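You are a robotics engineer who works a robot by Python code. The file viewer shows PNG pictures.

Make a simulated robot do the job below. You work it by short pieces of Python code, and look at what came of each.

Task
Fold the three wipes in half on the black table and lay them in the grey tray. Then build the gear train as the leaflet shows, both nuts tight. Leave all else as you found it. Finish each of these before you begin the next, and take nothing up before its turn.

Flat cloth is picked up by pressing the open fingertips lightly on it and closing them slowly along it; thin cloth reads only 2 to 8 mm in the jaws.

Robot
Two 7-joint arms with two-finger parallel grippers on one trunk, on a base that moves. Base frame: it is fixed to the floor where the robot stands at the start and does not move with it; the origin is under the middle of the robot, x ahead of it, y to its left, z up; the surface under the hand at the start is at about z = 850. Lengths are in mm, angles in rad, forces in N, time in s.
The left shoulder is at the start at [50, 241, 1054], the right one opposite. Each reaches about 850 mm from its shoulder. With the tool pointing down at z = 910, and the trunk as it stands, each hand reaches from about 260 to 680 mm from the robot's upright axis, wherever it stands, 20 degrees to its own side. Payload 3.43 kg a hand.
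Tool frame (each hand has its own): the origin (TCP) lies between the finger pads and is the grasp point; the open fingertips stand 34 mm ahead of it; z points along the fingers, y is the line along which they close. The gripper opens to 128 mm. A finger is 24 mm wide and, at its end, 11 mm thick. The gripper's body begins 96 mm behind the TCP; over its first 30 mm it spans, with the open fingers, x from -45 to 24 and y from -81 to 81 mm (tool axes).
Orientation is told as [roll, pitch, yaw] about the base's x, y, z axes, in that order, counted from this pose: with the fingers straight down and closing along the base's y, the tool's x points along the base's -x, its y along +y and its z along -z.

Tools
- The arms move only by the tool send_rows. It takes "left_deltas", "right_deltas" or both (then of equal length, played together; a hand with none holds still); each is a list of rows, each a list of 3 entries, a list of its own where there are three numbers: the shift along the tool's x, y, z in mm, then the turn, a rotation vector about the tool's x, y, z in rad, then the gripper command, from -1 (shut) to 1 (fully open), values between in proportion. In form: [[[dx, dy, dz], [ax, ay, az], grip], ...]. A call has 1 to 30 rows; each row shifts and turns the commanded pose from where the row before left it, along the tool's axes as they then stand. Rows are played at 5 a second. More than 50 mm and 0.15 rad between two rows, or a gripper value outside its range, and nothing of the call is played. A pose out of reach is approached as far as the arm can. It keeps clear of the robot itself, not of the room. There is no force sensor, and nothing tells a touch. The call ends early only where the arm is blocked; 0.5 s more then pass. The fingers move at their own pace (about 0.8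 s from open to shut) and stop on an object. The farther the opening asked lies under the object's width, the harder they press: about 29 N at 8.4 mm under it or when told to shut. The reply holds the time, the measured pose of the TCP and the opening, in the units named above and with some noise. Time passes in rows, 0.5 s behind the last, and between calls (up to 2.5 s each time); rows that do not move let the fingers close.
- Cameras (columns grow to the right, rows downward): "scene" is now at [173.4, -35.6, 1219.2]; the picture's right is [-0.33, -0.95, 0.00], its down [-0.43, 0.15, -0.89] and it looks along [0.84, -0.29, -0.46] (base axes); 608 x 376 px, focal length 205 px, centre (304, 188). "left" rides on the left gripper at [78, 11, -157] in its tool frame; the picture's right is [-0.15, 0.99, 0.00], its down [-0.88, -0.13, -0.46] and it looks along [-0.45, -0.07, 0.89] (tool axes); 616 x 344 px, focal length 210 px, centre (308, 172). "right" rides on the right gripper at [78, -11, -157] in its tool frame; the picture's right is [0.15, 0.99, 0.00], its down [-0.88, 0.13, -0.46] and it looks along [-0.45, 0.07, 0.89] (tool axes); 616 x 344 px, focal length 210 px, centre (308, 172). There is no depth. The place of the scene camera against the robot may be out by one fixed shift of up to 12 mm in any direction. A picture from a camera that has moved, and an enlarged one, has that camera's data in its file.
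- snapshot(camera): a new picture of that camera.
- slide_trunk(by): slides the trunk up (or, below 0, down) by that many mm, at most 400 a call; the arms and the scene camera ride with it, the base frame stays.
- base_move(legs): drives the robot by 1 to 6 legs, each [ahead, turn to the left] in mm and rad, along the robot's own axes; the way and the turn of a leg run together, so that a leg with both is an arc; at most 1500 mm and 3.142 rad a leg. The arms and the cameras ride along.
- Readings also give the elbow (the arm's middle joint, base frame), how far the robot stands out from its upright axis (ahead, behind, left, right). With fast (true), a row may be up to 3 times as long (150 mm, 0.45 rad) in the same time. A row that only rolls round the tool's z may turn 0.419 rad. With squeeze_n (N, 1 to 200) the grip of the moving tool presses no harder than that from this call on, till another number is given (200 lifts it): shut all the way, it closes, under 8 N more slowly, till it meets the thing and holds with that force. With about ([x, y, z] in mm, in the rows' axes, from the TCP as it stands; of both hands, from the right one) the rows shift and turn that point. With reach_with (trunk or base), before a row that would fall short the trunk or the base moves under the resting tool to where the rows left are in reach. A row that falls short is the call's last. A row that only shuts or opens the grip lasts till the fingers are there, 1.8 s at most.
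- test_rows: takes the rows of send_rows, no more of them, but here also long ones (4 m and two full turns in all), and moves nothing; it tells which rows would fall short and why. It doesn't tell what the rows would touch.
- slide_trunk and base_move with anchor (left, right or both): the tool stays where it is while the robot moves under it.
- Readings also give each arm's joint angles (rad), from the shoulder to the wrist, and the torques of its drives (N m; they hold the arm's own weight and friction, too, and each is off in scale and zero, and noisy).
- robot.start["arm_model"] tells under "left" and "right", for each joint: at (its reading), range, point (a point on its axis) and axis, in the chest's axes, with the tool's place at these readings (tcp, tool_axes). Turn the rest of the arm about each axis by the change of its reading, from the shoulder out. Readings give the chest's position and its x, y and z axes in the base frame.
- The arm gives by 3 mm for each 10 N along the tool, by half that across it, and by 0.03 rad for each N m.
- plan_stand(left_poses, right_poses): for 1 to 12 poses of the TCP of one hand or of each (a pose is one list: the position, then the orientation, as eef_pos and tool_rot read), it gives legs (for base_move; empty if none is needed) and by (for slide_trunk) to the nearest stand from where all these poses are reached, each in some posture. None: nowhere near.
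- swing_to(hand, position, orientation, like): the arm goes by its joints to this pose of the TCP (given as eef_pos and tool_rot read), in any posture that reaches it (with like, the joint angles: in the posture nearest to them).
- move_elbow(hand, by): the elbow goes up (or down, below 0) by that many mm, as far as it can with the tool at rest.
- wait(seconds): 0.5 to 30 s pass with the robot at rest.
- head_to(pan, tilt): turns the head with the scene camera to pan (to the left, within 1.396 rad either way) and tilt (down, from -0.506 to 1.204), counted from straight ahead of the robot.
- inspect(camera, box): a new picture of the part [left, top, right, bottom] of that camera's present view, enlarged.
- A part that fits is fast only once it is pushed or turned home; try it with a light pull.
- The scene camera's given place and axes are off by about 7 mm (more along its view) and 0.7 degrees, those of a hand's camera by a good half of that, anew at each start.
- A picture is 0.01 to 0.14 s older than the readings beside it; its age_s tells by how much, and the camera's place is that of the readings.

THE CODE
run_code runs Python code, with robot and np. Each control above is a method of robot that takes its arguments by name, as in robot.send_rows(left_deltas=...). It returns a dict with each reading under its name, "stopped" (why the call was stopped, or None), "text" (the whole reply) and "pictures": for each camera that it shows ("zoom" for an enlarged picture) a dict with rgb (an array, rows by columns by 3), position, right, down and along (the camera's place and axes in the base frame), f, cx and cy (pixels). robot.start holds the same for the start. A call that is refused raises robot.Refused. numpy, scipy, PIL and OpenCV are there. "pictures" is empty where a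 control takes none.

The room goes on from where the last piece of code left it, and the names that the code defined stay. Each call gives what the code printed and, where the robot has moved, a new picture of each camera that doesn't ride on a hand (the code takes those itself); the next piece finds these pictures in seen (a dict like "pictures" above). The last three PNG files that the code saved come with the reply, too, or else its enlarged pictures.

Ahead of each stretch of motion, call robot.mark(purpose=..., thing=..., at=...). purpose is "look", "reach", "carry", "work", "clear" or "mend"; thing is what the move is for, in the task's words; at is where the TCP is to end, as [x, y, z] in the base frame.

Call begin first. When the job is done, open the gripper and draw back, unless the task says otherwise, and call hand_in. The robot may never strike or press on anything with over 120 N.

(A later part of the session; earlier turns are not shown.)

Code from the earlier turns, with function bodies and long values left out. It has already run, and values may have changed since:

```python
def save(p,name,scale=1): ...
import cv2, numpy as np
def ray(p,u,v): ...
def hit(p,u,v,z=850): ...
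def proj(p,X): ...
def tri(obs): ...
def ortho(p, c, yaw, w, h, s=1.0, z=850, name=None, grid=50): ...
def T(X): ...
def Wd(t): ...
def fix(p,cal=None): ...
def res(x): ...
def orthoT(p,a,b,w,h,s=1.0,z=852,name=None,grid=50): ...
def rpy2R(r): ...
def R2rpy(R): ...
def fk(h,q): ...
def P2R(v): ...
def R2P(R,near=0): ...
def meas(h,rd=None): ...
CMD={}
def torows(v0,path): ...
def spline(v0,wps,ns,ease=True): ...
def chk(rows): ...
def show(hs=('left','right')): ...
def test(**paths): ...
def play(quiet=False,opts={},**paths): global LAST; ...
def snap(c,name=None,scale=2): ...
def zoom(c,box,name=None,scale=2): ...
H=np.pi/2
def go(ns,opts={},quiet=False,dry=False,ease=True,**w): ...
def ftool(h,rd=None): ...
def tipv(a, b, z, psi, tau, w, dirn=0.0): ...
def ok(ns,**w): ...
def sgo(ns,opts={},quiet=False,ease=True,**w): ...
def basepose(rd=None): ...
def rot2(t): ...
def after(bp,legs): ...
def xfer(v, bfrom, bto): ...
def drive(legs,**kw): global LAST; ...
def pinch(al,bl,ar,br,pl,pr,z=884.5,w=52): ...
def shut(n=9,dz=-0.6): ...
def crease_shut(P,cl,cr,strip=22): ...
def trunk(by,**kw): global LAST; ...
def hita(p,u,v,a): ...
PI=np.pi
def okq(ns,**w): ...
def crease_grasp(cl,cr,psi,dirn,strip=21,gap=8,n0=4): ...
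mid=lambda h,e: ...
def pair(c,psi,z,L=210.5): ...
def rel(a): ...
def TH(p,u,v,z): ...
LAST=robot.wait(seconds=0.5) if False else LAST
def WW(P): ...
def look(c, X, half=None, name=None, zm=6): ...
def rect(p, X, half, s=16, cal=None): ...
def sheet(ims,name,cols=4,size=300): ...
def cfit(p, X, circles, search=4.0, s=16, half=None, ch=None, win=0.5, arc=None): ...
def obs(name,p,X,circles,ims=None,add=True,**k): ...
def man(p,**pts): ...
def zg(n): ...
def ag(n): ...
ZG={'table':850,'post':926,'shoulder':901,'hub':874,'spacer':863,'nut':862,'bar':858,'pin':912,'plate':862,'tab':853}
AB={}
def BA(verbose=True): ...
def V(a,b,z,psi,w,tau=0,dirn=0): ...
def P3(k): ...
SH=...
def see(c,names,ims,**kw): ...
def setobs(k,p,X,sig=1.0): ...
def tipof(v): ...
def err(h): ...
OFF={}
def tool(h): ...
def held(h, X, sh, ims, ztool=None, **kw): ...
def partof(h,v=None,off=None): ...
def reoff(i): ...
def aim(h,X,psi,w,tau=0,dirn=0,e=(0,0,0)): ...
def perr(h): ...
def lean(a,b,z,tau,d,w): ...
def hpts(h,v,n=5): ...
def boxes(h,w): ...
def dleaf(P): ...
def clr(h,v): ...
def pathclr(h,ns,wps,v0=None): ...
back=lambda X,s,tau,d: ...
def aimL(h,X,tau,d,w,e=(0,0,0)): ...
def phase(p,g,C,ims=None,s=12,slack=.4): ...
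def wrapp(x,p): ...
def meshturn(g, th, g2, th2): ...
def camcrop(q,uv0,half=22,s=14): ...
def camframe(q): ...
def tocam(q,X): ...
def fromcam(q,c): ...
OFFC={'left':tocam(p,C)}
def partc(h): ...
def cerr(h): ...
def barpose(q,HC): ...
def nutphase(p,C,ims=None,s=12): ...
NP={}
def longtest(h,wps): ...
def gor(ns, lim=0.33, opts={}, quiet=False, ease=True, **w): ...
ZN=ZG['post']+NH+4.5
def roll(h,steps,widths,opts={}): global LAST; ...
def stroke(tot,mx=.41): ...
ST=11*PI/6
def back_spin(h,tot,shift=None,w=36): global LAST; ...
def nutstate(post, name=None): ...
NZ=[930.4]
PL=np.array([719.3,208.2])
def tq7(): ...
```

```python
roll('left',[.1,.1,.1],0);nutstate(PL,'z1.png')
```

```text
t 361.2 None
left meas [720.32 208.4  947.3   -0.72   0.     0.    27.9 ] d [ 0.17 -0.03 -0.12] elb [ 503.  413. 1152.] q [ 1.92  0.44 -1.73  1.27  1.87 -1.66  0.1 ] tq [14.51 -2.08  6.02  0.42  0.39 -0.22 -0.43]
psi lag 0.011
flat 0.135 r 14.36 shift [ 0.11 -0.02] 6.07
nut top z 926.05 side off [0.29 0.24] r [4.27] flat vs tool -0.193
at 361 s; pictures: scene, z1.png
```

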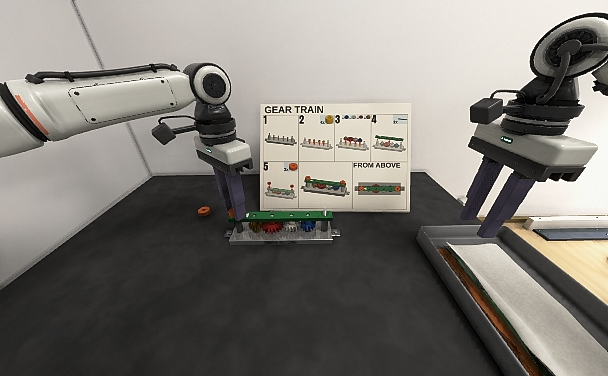

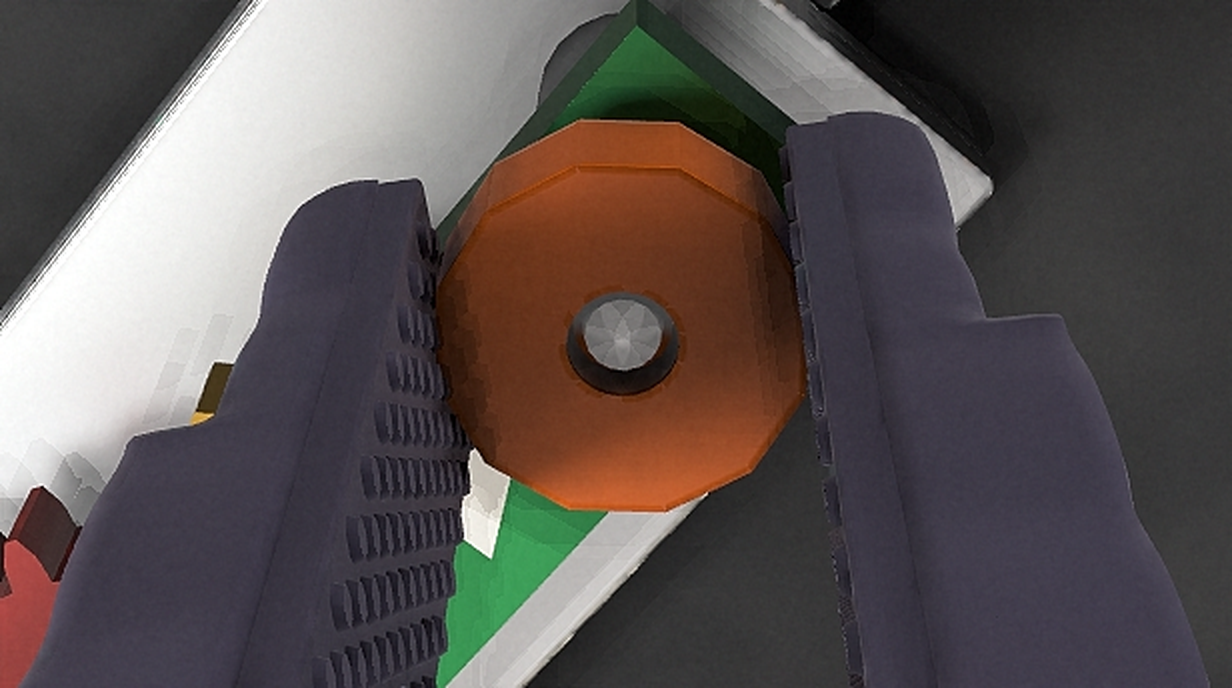

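```python
roll('left',[.1,.1,.1],0);nutstate(PL,'z1.png')
```

```text
t 362.1 None
left meas [720.18 208.54 947.3   -1.01  -0.    -0.    27.9 ] d [ 0.03  0.11 -0.12] elb [ 504.  415. 1146.] q [ 1.89  0.44 -1.69  1.27  1.84 -1.67 -0.18] tq [14.57 -2.87  6.68  0.4   0.25  0.34 -0.75]
psi lag 0.018
flat 0.448 r 14.54 shift [-0.  0.] 8.34
nut top z 925.73 side off [0.36 0.15] r [4.39] flat vs tool -0.111
at 362 s; pictures: scene, z1.png
```

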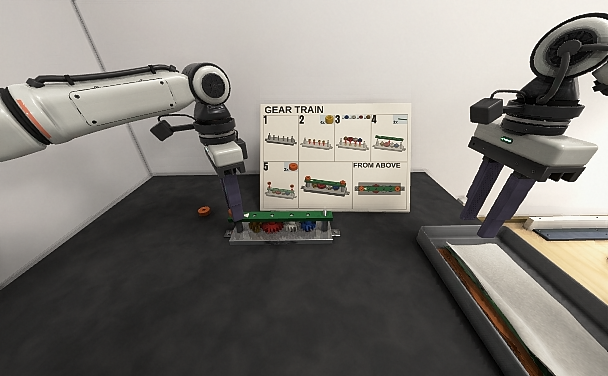

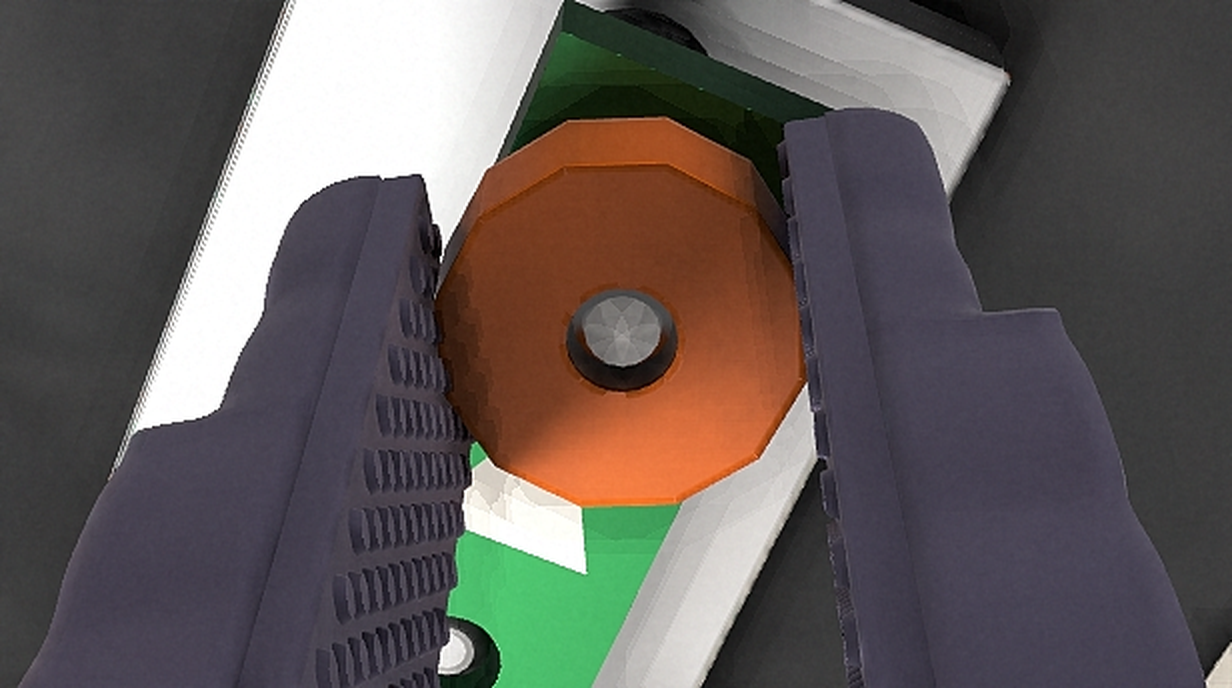

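```python
roll('left',[.1,.1,.1],0);nutstate(PL,'z1.png')
```

```text
t 363.1 None
left meas [720.17 208.26 947.3   -1.32   0.    -0.    29.  ] d [ 0.03 -0.17 -0.12] elb [ 504.  415. 1145.] q [ 1.89  0.44 -1.68  1.27  1.84 -1.68 -0.49] tq [14.42 -2.06  6.28  0.19  0.19  0.12 -0.42]
psi lag 0.011
flat 0.396 r 14.52 shift [-0.    0.02] 8.51
nut top z 925.39 side off [0.3  0.02] r [4.37] flat vs tool 0.145
at 363 s; pictures: scene, z1.png
```

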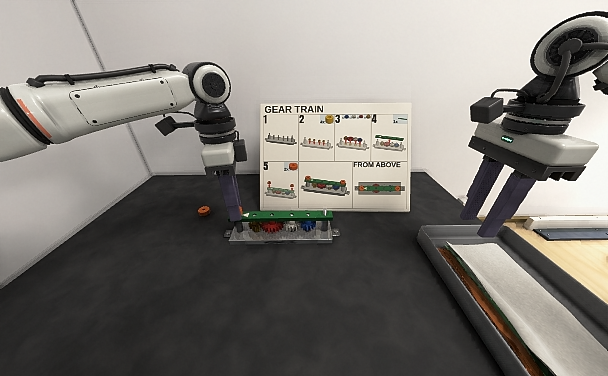

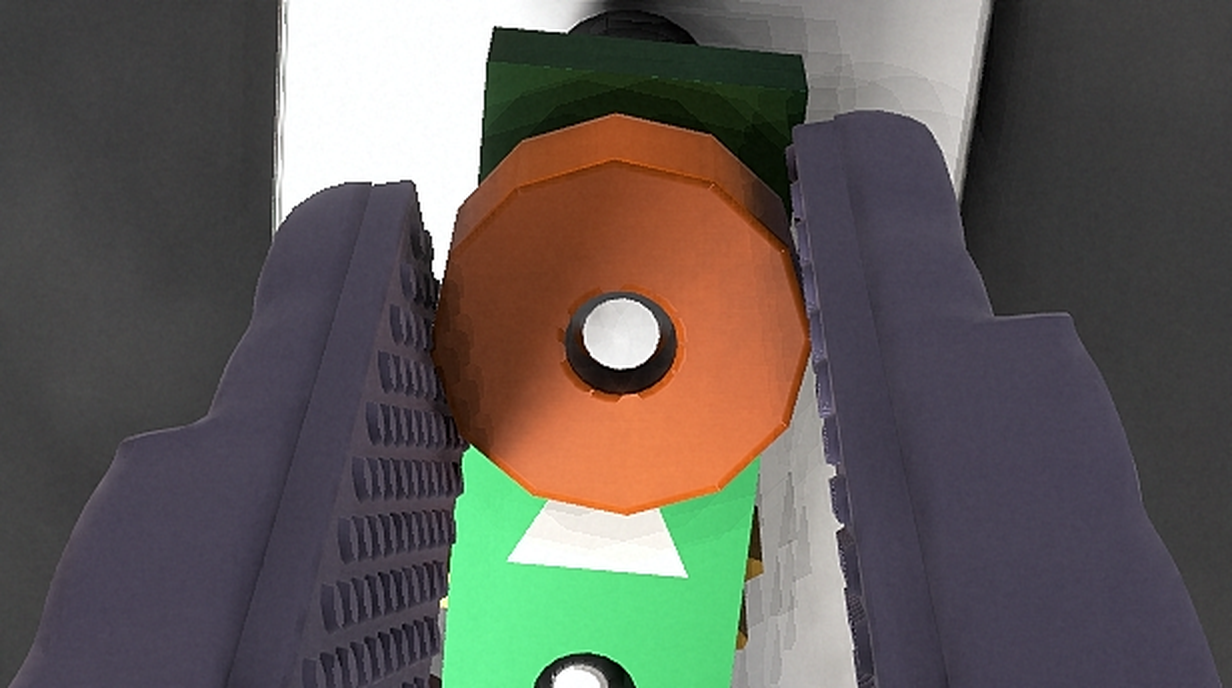

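```python
roll('left',[.12,.14,.14,.12],0);nutstate(PL,'z1.png')
```

```text
t 364.2 None
left meas [720.03 208.12 947.3   -1.84   0.     0.    28.8 ] d [-0.12 -0.31 -0.12] elb [ 506.  415. 1142.] q [ 1.87  0.44 -1.66  1.26  1.82 -1.7  -1.01] tq [14.64 -1.02  5.87  0.2  -0.12  0.09 -0.51]
psi lag 0.01
flat 0.39 r 14.56 shift [0.02 0.03] 8.35
nut top z 925.76 side off [ 0.16 -0.08] r [4.4] flat vs tool 0.135
at 364 s; pictures: scene, z1.png
```

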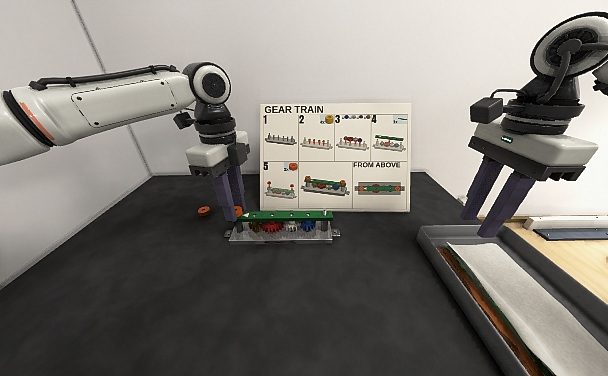

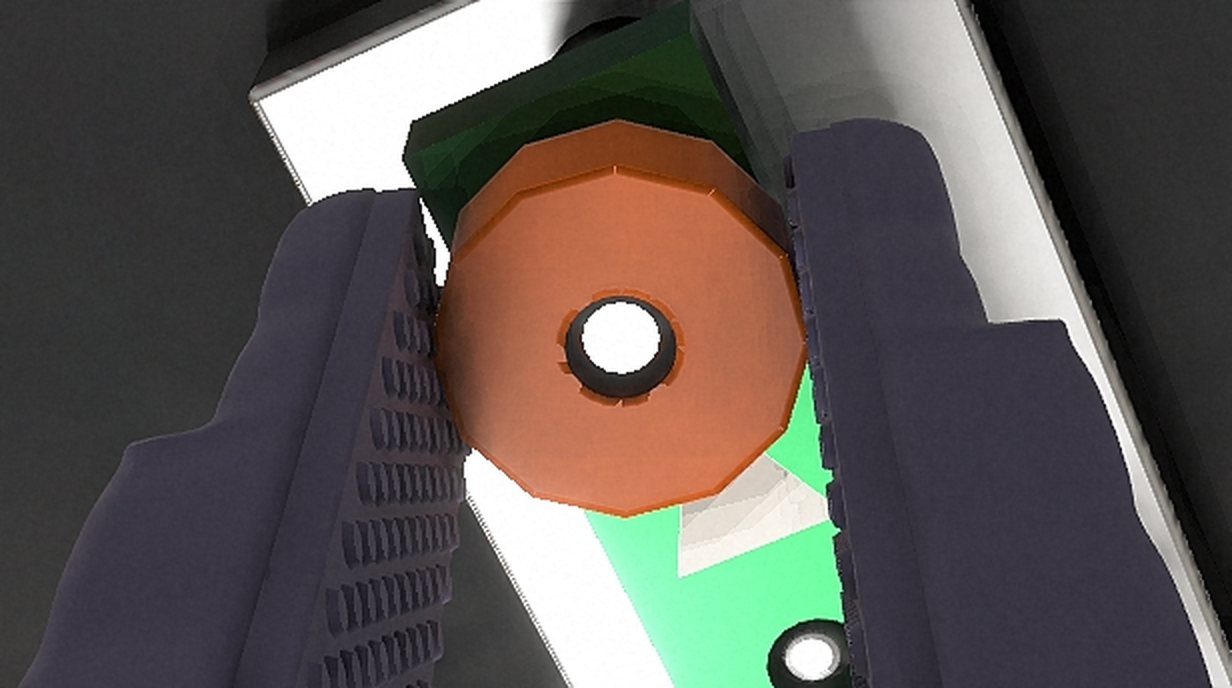

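```python
t0=tipof(CMD['left']);ps0=CMD['left'][3];N2=AB['N2'];PN=.105;g=np.r_[N2+[.3,-.2],853.2]
print(N2,longtest('left',[V(t0[0],t0[1],935,ps0,40),V(*N2,856,PN,40),V(*AB['R'],938,2.0,40),V(*AB['R'],913,2.0,40),V(*AB['R'],913,2.0-ST,40)]))
lw=[V(t0[0]+1,t0[1]+2,934,ps0+.25,41),V(770,285,932,-.75,41),V(N2[0]-1,N2[1]-2,892,PN-.06,41),V(*g+[0,0,.2],PN,37),V(*g,PN,14)];ns=[2,6,5,3,2]
print(pathclr('left',ns,lw))
robot.mark(purpose='clear',thing='tight left nut',at=Wd([t0[0],t0[1],968]).tolist())
roll('left',[0],39)
robot.mark(purpose='reach',thing='second orange nut',at=Wd([*N2,887]).tolist())
sgo(ns,left=lw)
print(tipof(meas('left')))
ims=[]
_,p,C=held('left',P3('N2'),SH['nut'],ims,search=5);OFFC['left']=tocam(p,C);OFF['left']=_
NP['held']=nutphase(p,C,ims)-meas('left')[3]
sheet(ims,'o.png',cols=2,size=400);look('scene',[721,105,905],name='z2.png',zm=5);
```

```text
[801.17 330.91] every row is in reach
((90.5, array([-25., -81., -96.])), 16.666666666666668)
t 364.9 None
left meas [720.03 207.98 947.4   -1.85   0.     0.    38.6 ] d [-0.12 -0.45 -0.02] elb [ 506.  415. 1141.] q [ 1.87  0.44 -1.66  1.26  1.82 -1.7  -1.02] tq [14.88 -0.1   5.68  0.11 -0.14  0.1  -0.07]
psi lag 0.002
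t 370.1 chest [ 178.28   60.41 1056.7 ]
left meas [801.5  330.18 887.2    0.11  -0.    -0.    27.7 ] d [ 0.03 -0.53  0.  ] elb [ 513.  415. 1112.] q [ 1.78  0.44 -1.82  0.81  1.82 -1.59  0.46] tq [16.65 -1.34  4.17 -0.26 -0.08  0.04 -0.01]
[801.51 330.12 853.2 ]
held left [801.07 330.25 866.58] r [4.37] e 0.016
left in tool [ 0.42  0.15 20.62]
flat 0.12 r 14.52 shift [ 0.01 -0.02] 8.69
at 370 s; pictures: scene, o.png, z2.png
```

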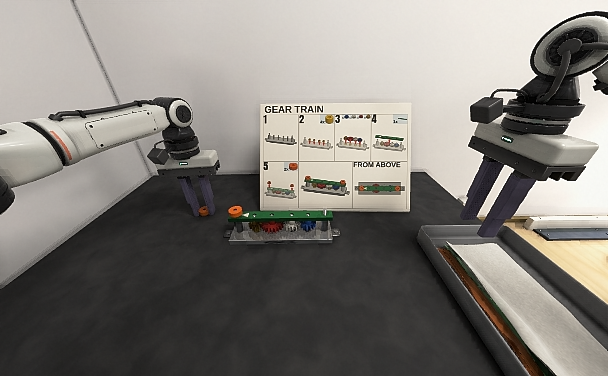

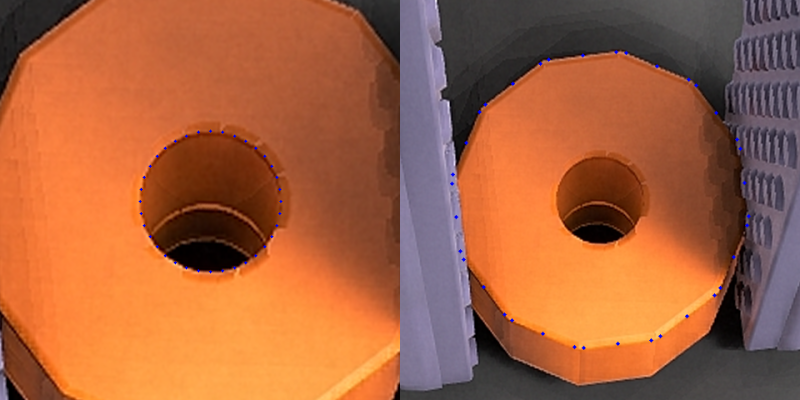

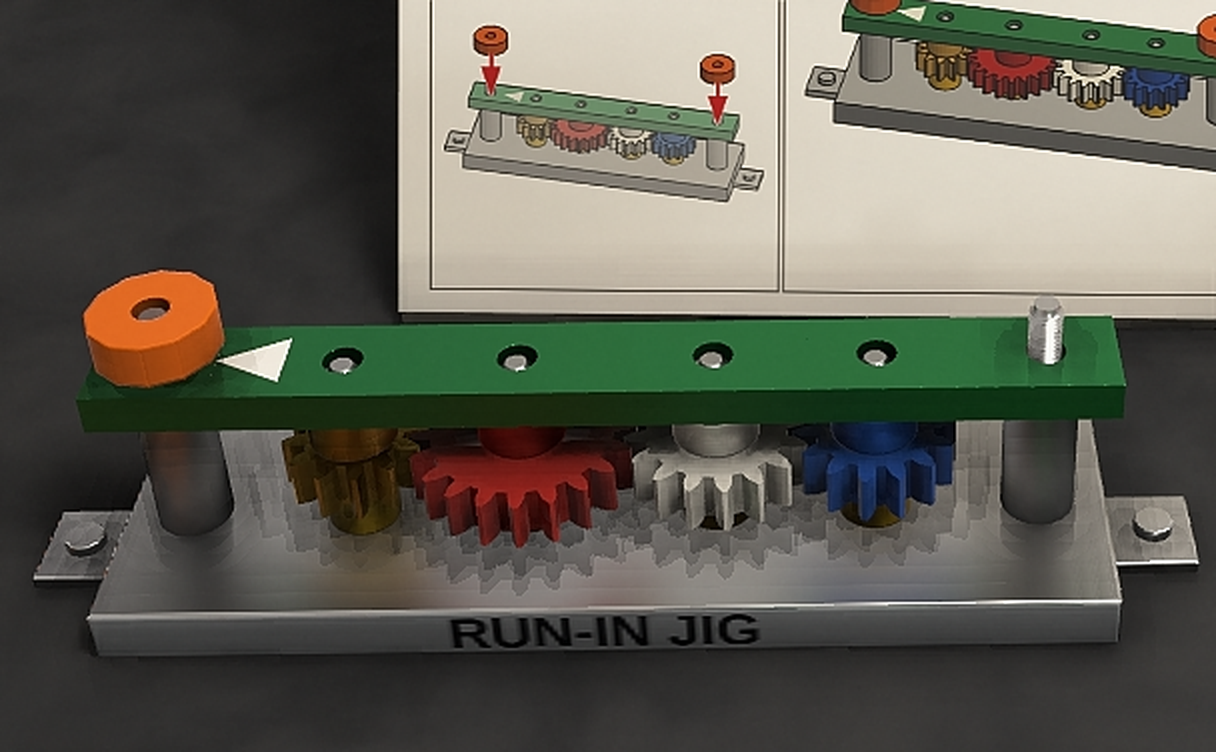

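```python
P0=2.0
lw=[aim('left',[787,290,925],.55,14),aim('left',[752,170,952],1.1,14),aim('left',[727,40,952],1.7,14),aim('left',[*AB['R'],ZN],P0,14,e=[-.8,.2,0])];ns=[3,4,4,3]
print(pathclr('left',ns,lw))
robot.mark(purpose='carry',thing='second orange nut onto the right post',at=Wd([*AB['R'],965]).tolist())
sgo(ns,left=lw)
X=partc('left');print('part',X,'post',AB['R'],cerr('left'))
ims=[]
held('left',X,SH['nut'],ims,ztool=OFF['left'][2],search=2)
pz=look('left',[722,-30,853],name='z1.png',zm=4);look('scene',P3('R_top'),name='z2.png');sheet(ims,'o.png',cols=1)
```

```text
((74.9, array([-10., -18.,  34.])), 5.666666666666667)
t 373.9 chest [ 178.28   60.41 1056.2 ]
left meas [722.1   2.  964.9   2.   -0.   -0.   27.7] d [-0.52 -0.73 -0.28] elb [ 507.  209. 1159.] q [ 1.94 -0.24 -1.83  0.6   2.06 -1.68  2.82] tq [15.88  1.83  3.16 -1.71 -0.04 -0.02 -0.07]
part [720.78   1.98 944.34] post [721.86   2.49] [-1.88 -0.3  -0.21]
held left [720.8    2.01 944.34] r [4.38] e 0.017
left in tool [-0.62  1.19 20.62]
at 374 s; pictures: scene, z1.png, z2.png, o.png
```

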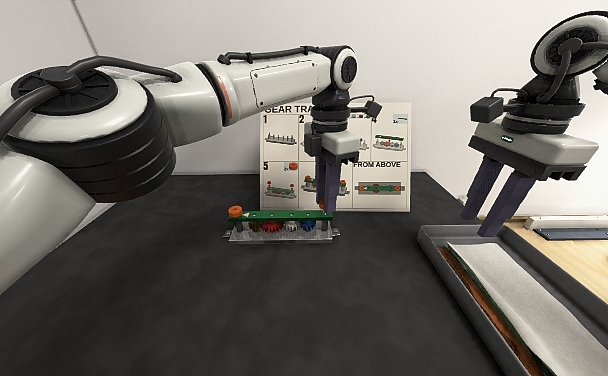

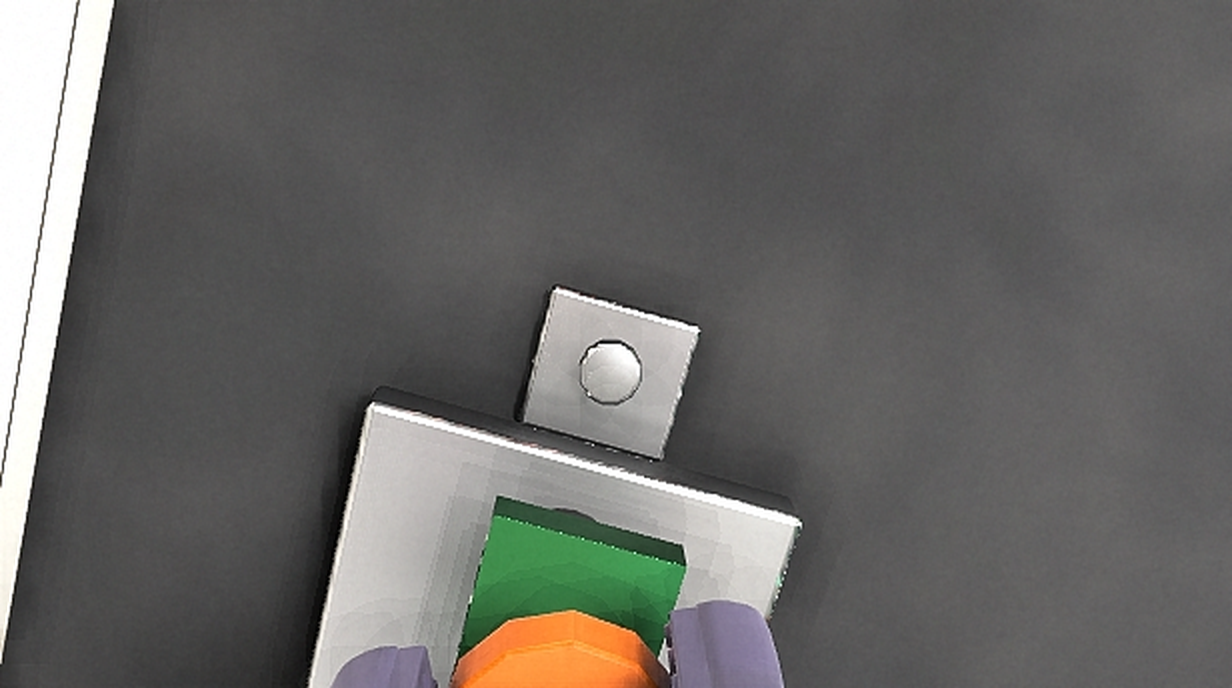

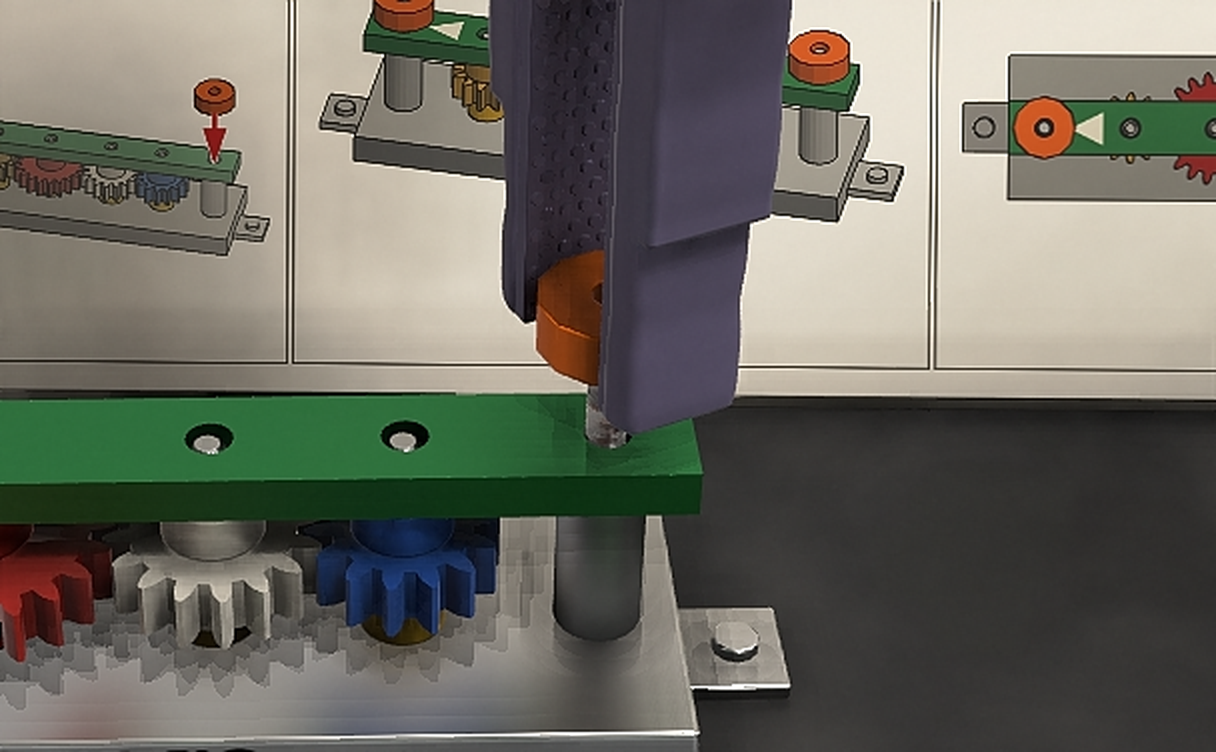

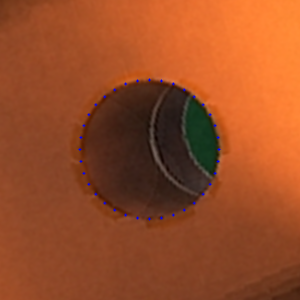

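```python
c1=TH(pz,372/2,404/2,ZG['plate']);c2=TH(pz,801/2,522/2,ZG['plate']);print(c1,AB['cFR'],c2,AB['cNR'],(c1+c2)/2, (AB['cFR']+AB['cNR'])/2)
print('tab',(TH(pz,555/2,288/2,ZG['tab'])+TH(pz,699/2,328/2,ZG['tab']))/2,'bar end',(TH(pz,494/2,516/2,910.4)+TH(pz,686/2,565/2,910.4))/2)
print('left tab dist',((AB['tF']+AB['tN'])/2-AB['L']))
```

```text
[755.85 -13.55 863.9 ] [756.53 -13.81] [687.   -14.29 863.9 ] [687.81 -14.25] [721.43 -13.92 863.9 ] [722.17 -14.03]
tab [721.83 -36.23 853.65] bar end [721.94 -15.07 910.4 ]
left tab dist [-0.29 38.42]
at 374 s; pictures: none, as the robot has not moved
```

```python
e=np.array([-1.8,-.1,0]);tg=np.array([721.4,2.4])
go([2,3,2],left=[aim('left',[*tg,941],P0,14,e=e),aim('left',[*tg,932],P0,14,e=e),aim('left',[*tg,927],P0,14,e=e)])
X=partc('left');print('part',X,cerr('left'))
ims=[];held('left',X,SH['nut'],ims,ztool=OFF['left'][2],search=2)
look('left',X,name='z1.png',zm=6)
if abs(X[2]-931.4)<1.2:
    robot.mark(purpose='work',thing='screw the right nut down',at=Wd([*AB['R'],948]).tolist())
    roll('left',stroke(ST),14)
    X=partc('left');print('part',X,cerr('left'));held('left',X,SH['nut'],ims,ztool=OFF['left'][2],search=3)
    look('left',X,name='z2.png',zm=6)
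```

```text
t 375.5 chest [ 177.78   60.34 1056.4 ]
left meas [722.6    2.35 952.     2.    -0.    -0.    27.7 ] d [-0.56 -0.6   4.38] elb [ 510.  213. 1154.] q [ 1.92 -0.22 -1.83  0.64  2.04 -1.65  2.84] tq [10.9   2.12  1.81 -0.58 -0.28 -0.03  0.01]
part [721.4    2.33 931.24] [-1.8  -0.17  4.24]
held left [721.42   2.34 931.24] r [4.38] e 0.027
left in tool [-0.44  1.12 20.62]
t 378.9 None
left meas [722.82   2.42 950.9   -3.75   0.    -0.    27.7 ] d [-0.35 -0.53  3.28] elb [ 519.  216. 1132.] q [ 1.82 -0.21 -1.55  0.65  1.74 -1.74 -2.88] tq [11.96  1.14  2.4   0.48 -0.19 -0.21 -0.06]
psi lag 0.007
part [721.6    2.15 930.34] [-1.82 -0.43  3.34]
held left [721.6    2.19 930.34] r [4.37] e 0.025
left in tool [-0.94  0.96 20.62]
at 379 s; pictures: scene, z1.png, z2.png
```

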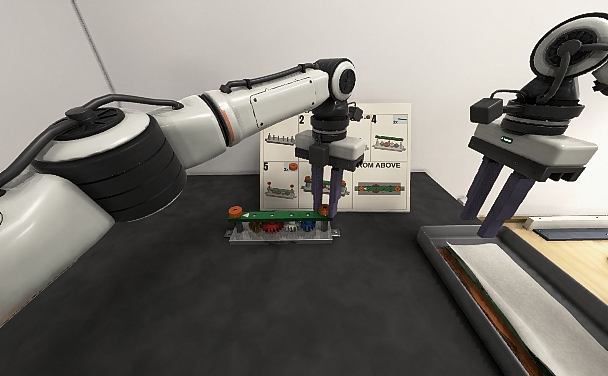

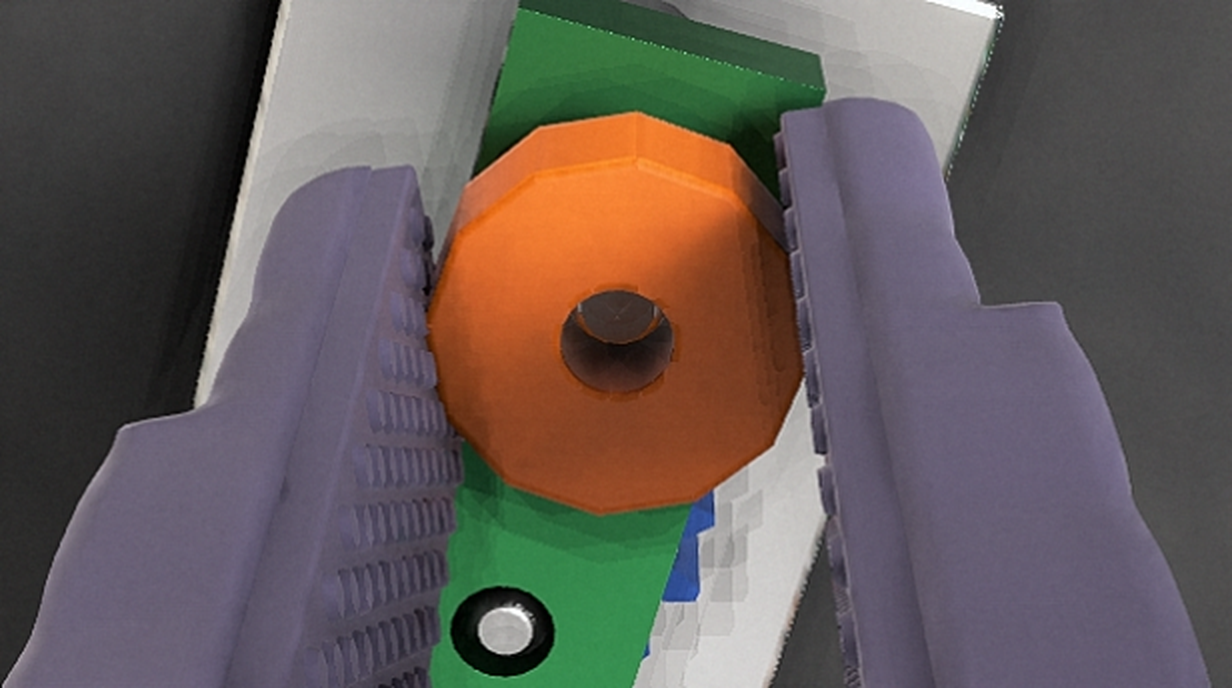

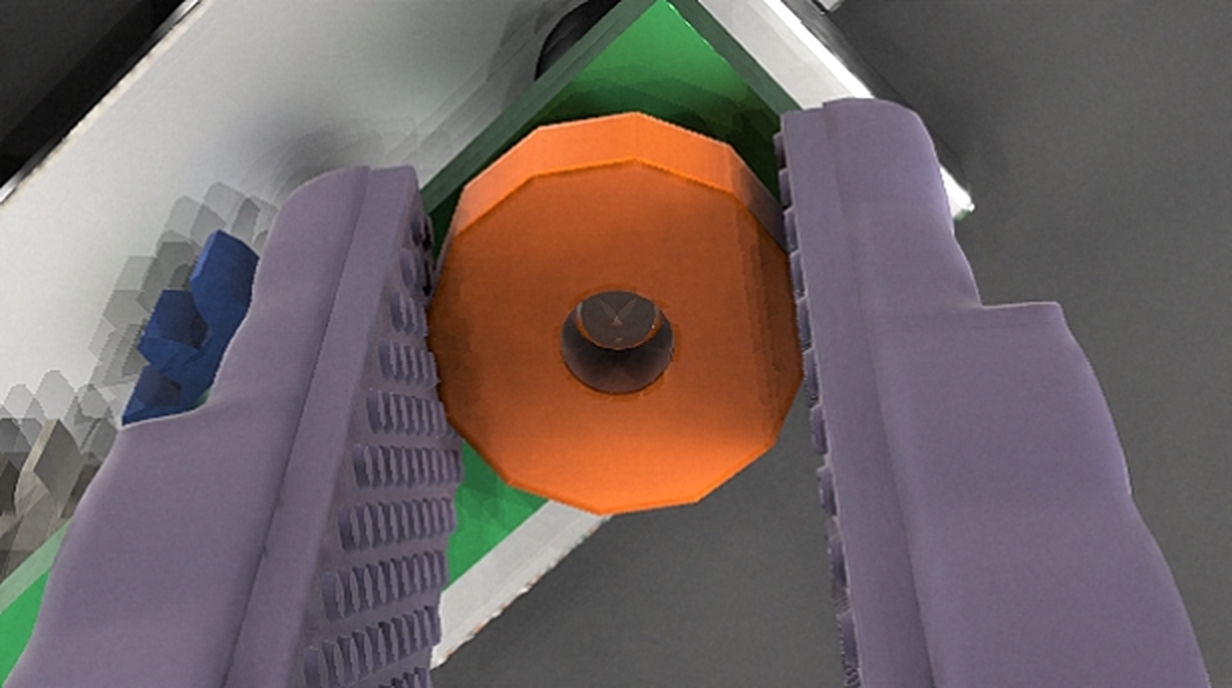

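```python
PRr=np.array([721.55,2.25]);NZ[0]=930.3;nutstate(PRr)
for i in range(3):
    back_spin('left',ST,[-.6,.05,0] if i==0 else None);roll('left',[0]+stroke(ST),14);nutstate(PRr,'z1.png')
look('scene',P3('R_top'),name='z2.png');
```

```text
flat 0.464 r 14.49 shift [ 0.02 -0.01] 7.23
nut top z 930.17 side off [-0. -0.] r [4.38] flat vs tool 0.027
t 387.5 None
left meas [722.47   2.63 946.6   -3.76   0.    -0.    28.3 ] d [-0.1  -0.36 -1.02] elb [ 519.  218. 1129.] q [ 1.82 -0.2  -1.55  0.66  1.75 -1.74 -2.88] tq [18.53  1.64  4.64 -0.3  -0.25  0.26  0.01]
psi lag -0.005
flat 0.447 r 14.41 shift [0.05 0.06] 7.75
nut top z 928.95 side off [-0.06 -0.06] r [4.35] flat vs tool 0.022
t 396.8 None
left meas [722.68   2.56 946.8   -3.76   0.    -0.    28.8 ] d [ 0.11 -0.44 -0.82] elb [ 519.  218. 1129.] q [ 1.81 -0.2  -1.55  0.66  1.74 -1.74 -2.88] tq [18.55  2.18  4.68  0.12 -0.26  0.37  0.05]
psi lag 0.0
flat 0.452 r 14.43 shift [-0.01  0.01] 7.63
nut top z 927.94 side off [-0.03 -0.03] r [4.36] flat vs tool 0.022
t 405.4 None
left meas [722.33   2.78 946.2   -3.76   0.    -0.    29.  ] d [-0.24 -0.22 -1.42] elb [ 520.  219. 1128.] q [ 1.81 -0.2  -1.54  0.67  1.73 -1.74 -2.88] tq [16.82  1.84  4.31 -0.33 -0.33  0.32 -0.08]
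psi lag -0.002
flat 0.454 r 14.41 shift [0.02 0.03] 8.2
nut top z 926.76 side off [0.03 0.03] r [4.34] flat vs tool 0.026
at 405 s; pictures: scene, z1.png, z2.png
```

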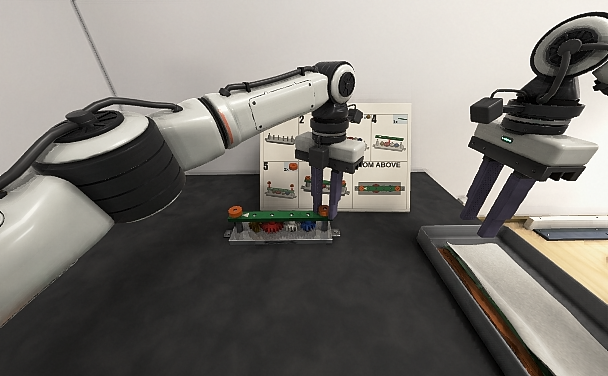

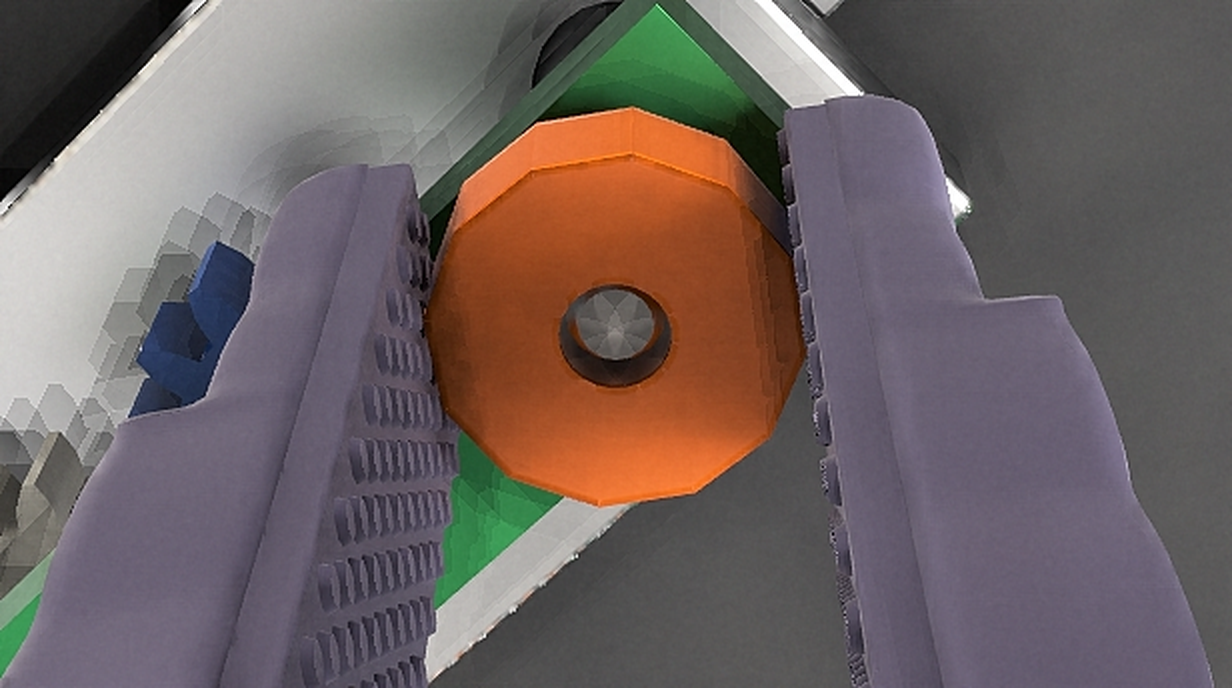

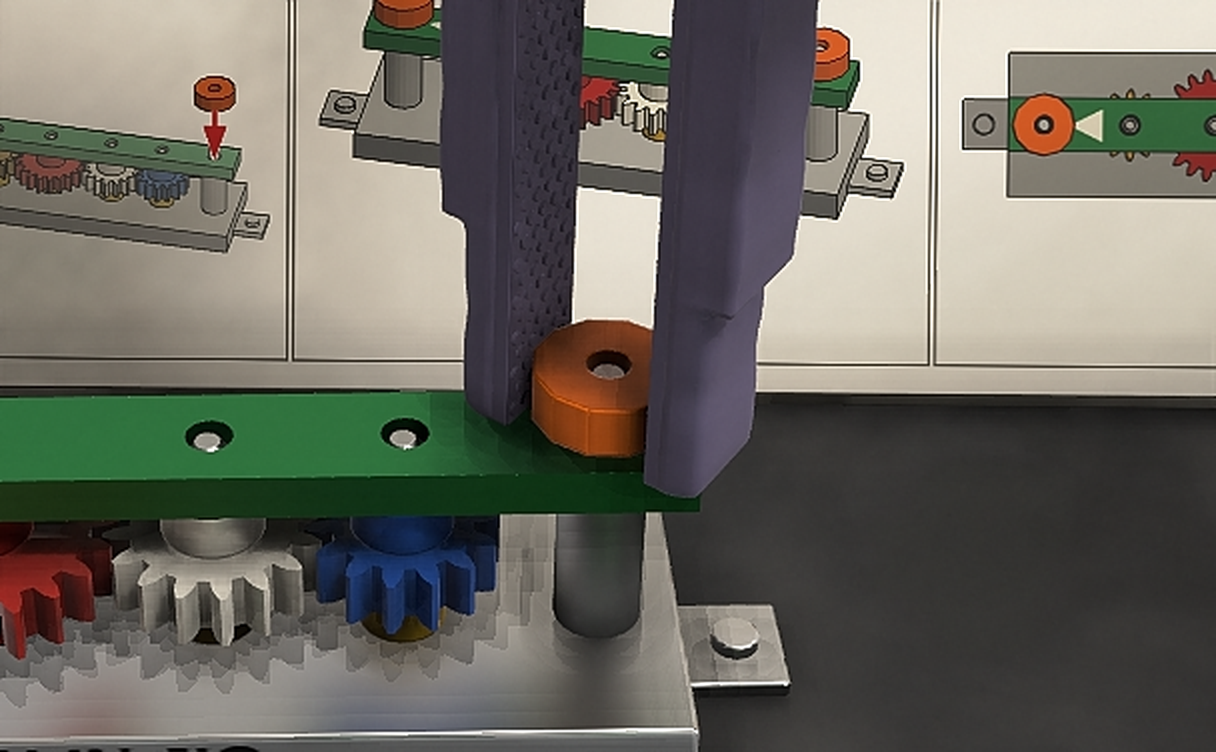

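```python
back_spin('left',9*PI/6+.13);ps_=CMD['left'][3]
roll('left',[0,.25,.4,.4,.4,.33,.25,.2,.16,.14,.12,.1],0);print('turned',ps_-CMD['left'][3]);nutstate(PRr,'z1.png')
```

```text
t 411.8 None
left meas [722.38   2.14 947.2   -1.65  -0.    -0.    27.7 ] d [-0.18 -0.86 -0.42] elb [ 517.  217. 1137.] q [ 1.84 -0.2  -1.63  0.66  1.83 -1.71 -0.78] tq [15.11  2.73  3.27 -0.04 -0.47 -0.18 -0.54]
psi lag 0.014
turned 2.75
flat 0.497 r 14.46 shift [-0.02 -0.  ] 7.81
nut top z 925.5 side off [ 0.42 -0.11] r [4.36] flat vs tool 0.055
at 412 s; pictures: scene, z1.png
```

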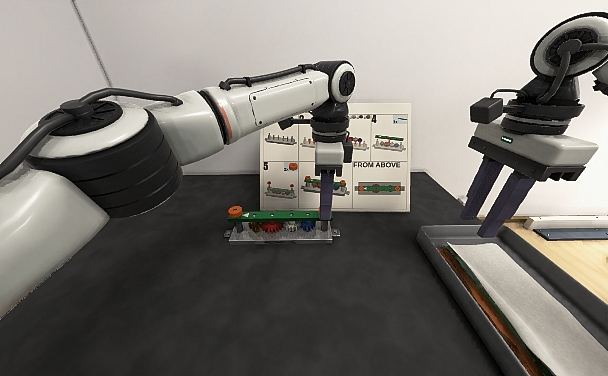

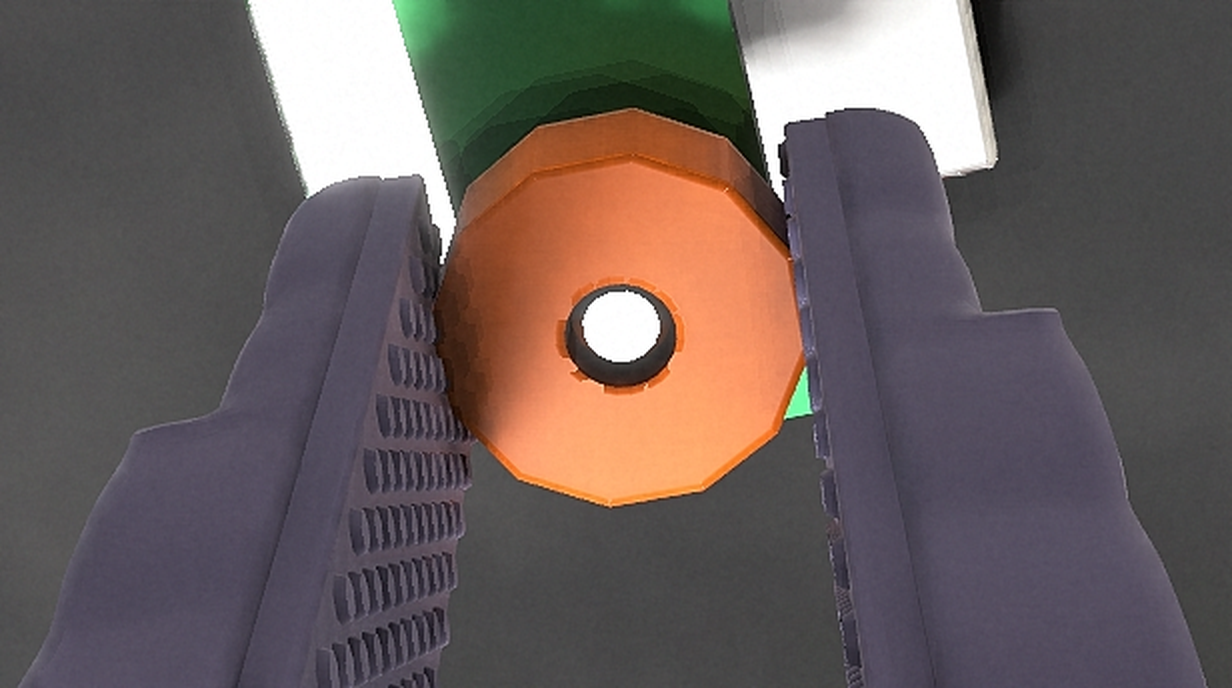

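```python
roll('left',[.1,.12,.12,.12,.12,.1],0);nutstate(PRr,'z1.png')
```

```text
t 413.5 None
left meas [722.61   2.77 947.3   -2.35   0.     0.    28.3 ] d [ 0.05 -0.22 -0.32] elb [ 518.  217. 1135.] q [ 1.84 -0.21 -1.62  0.65  1.82 -1.72 -1.47] tq [15.46  1.72  3.43  0.35 -0.18  0.17 -0.13]
psi lag 0.001
flat 0.309 r 13.92 shift [ 0.01 -0.01] 8.68
nut top z 925.52 side off [ 0.16 -0.22] r [4.39] flat vs tool 0.037
at 413 s; pictures: scene, z1.png
```

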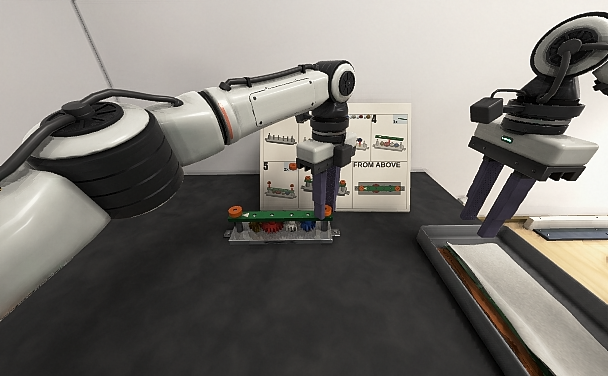

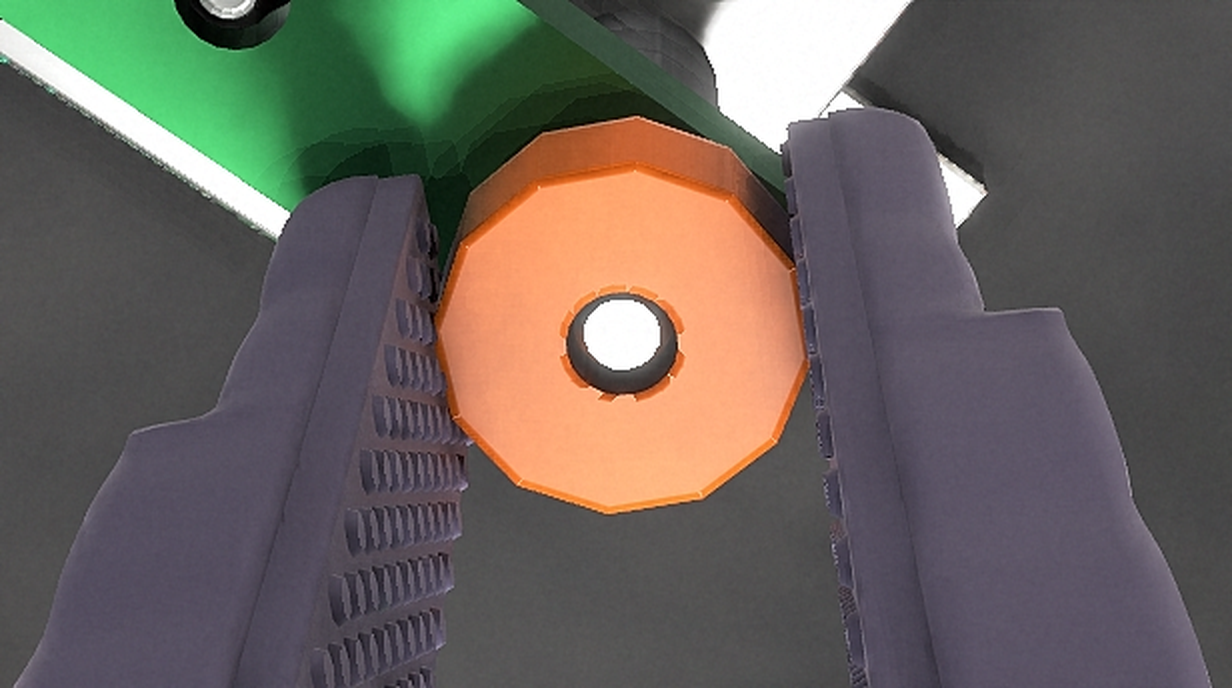

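```python
roll('left',[.1,.1,.06],0);nutstate(PRr,'z1.png')
```

```text
t 414.4 None
left meas [722.75   2.77 947.3   -2.6    0.    -0.    28.3 ] d [ 0.19 -0.23 -0.32] elb [ 518.  217. 1133.] q [ 1.83 -0.21 -1.6   0.65  1.79 -1.72 -1.72] tq [15.12 -0.05  4.12  0.51  0.25  0.08 -0.58]
psi lag 0.012
flat 0.315 r 14.58 shift [ 0.02 -0.01] 7.52
nut top z 925.48 side off [ 0.06 -0.16] r [4.39] flat vs tool -0.231
at 414 s; pictures: scene, z1.png
```

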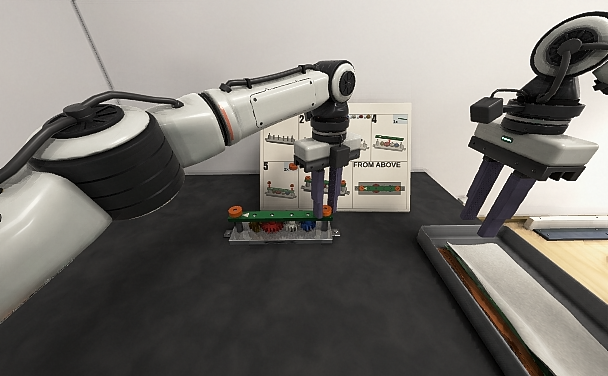

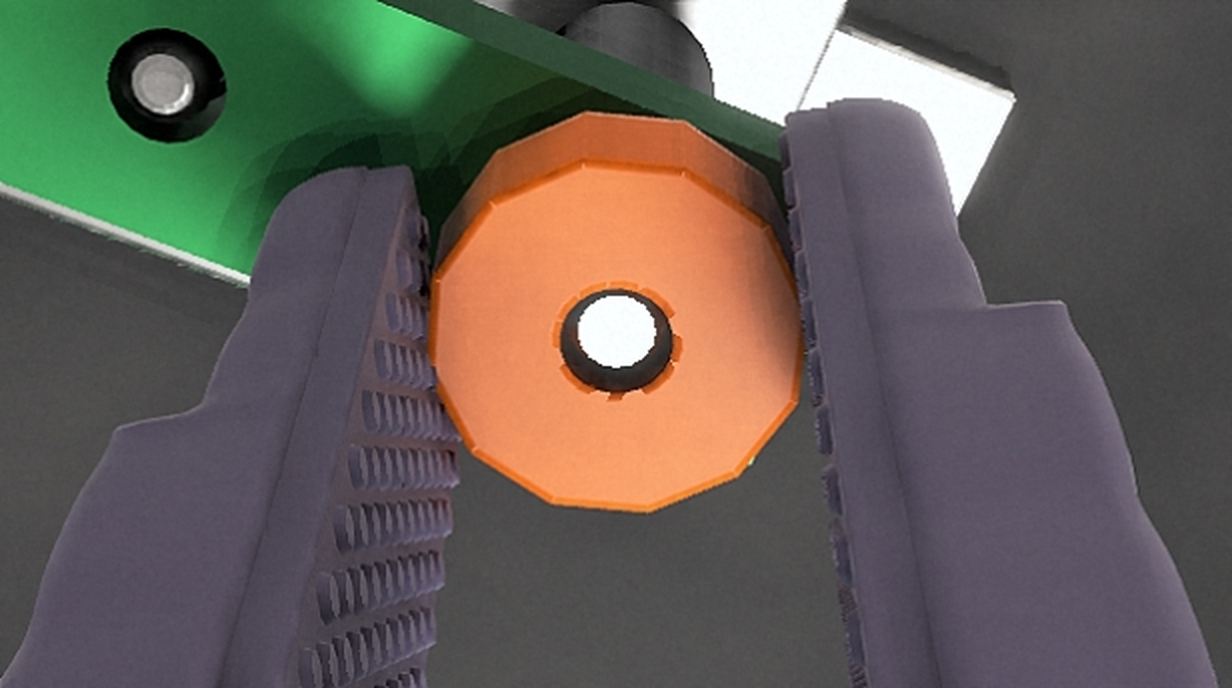

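```python
t0=tipof(CMD['left']);ps0=CMD['left'][3]
robot.mark(purpose='clear',thing='finished gear train',at=Wd([590,270,1024]).tolist())
roll('left',[0],42)
r0=CMD['right'].copy();r1=np.array(V(590,-235,1000,-H,60))
sgo([2,4,4],left=[V(t0[0]-1,t0[1]+1,942,ps0+.05,46),V(660,130,980,-2.15,56),V(590,270,990,-1.8,60)],right=[r0+(r1-r0)*f for f in (.15,.7,1)])
ps=snap('scene');look('scene',[721,105,900],name='z1.png',zm=5);zoom('scene',[400,190,608,376],'z2.png');pr=snap('right','r.png')
```

```text
t 414.9 None
left meas [722.53   2.28 947.3   -2.6    0.    -0.    42.4 ] d [-0.03 -0.72 -0.32] elb [ 518.  217. 1133.] q [ 1.83 -0.21 -1.6   0.65  1.79 -1.72 -1.73] tq [15.17  1.71  3.56 -0.22 -0.11  0.02 -0.06]
psi lag 0.003
t 417.7 chest [ 178.35   60.33 1057.  ]
left meas [ 590.13  270.21 1024.4    -1.81   -0.     -0.     59.6 ] d [0.13 0.21 0.4 ] elb [ 432.  509. 1167.] q [ 2.07  0.8  -1.55  1.78  2.   -1.86 -0.76] tq [10.66 -2.83  5.11 -1.31 -0.11 -0.03 -0.05]
right meas [ 590.95 -235.74 1034.     -1.57    0.01    0.01   58.6 ] d [ 0.95 -0.74  0.  ] elb [ 378. -426. 1174.] q [ 2.25  0.97 -1.77  1.73 -1.12  1.87 -0.78] tq [ 9.17 -3.91  5.37 -2.14  0.22 -0.14  0.  ]
at 418 s; pictures: scene, z1.png, z2.png, r.png
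```

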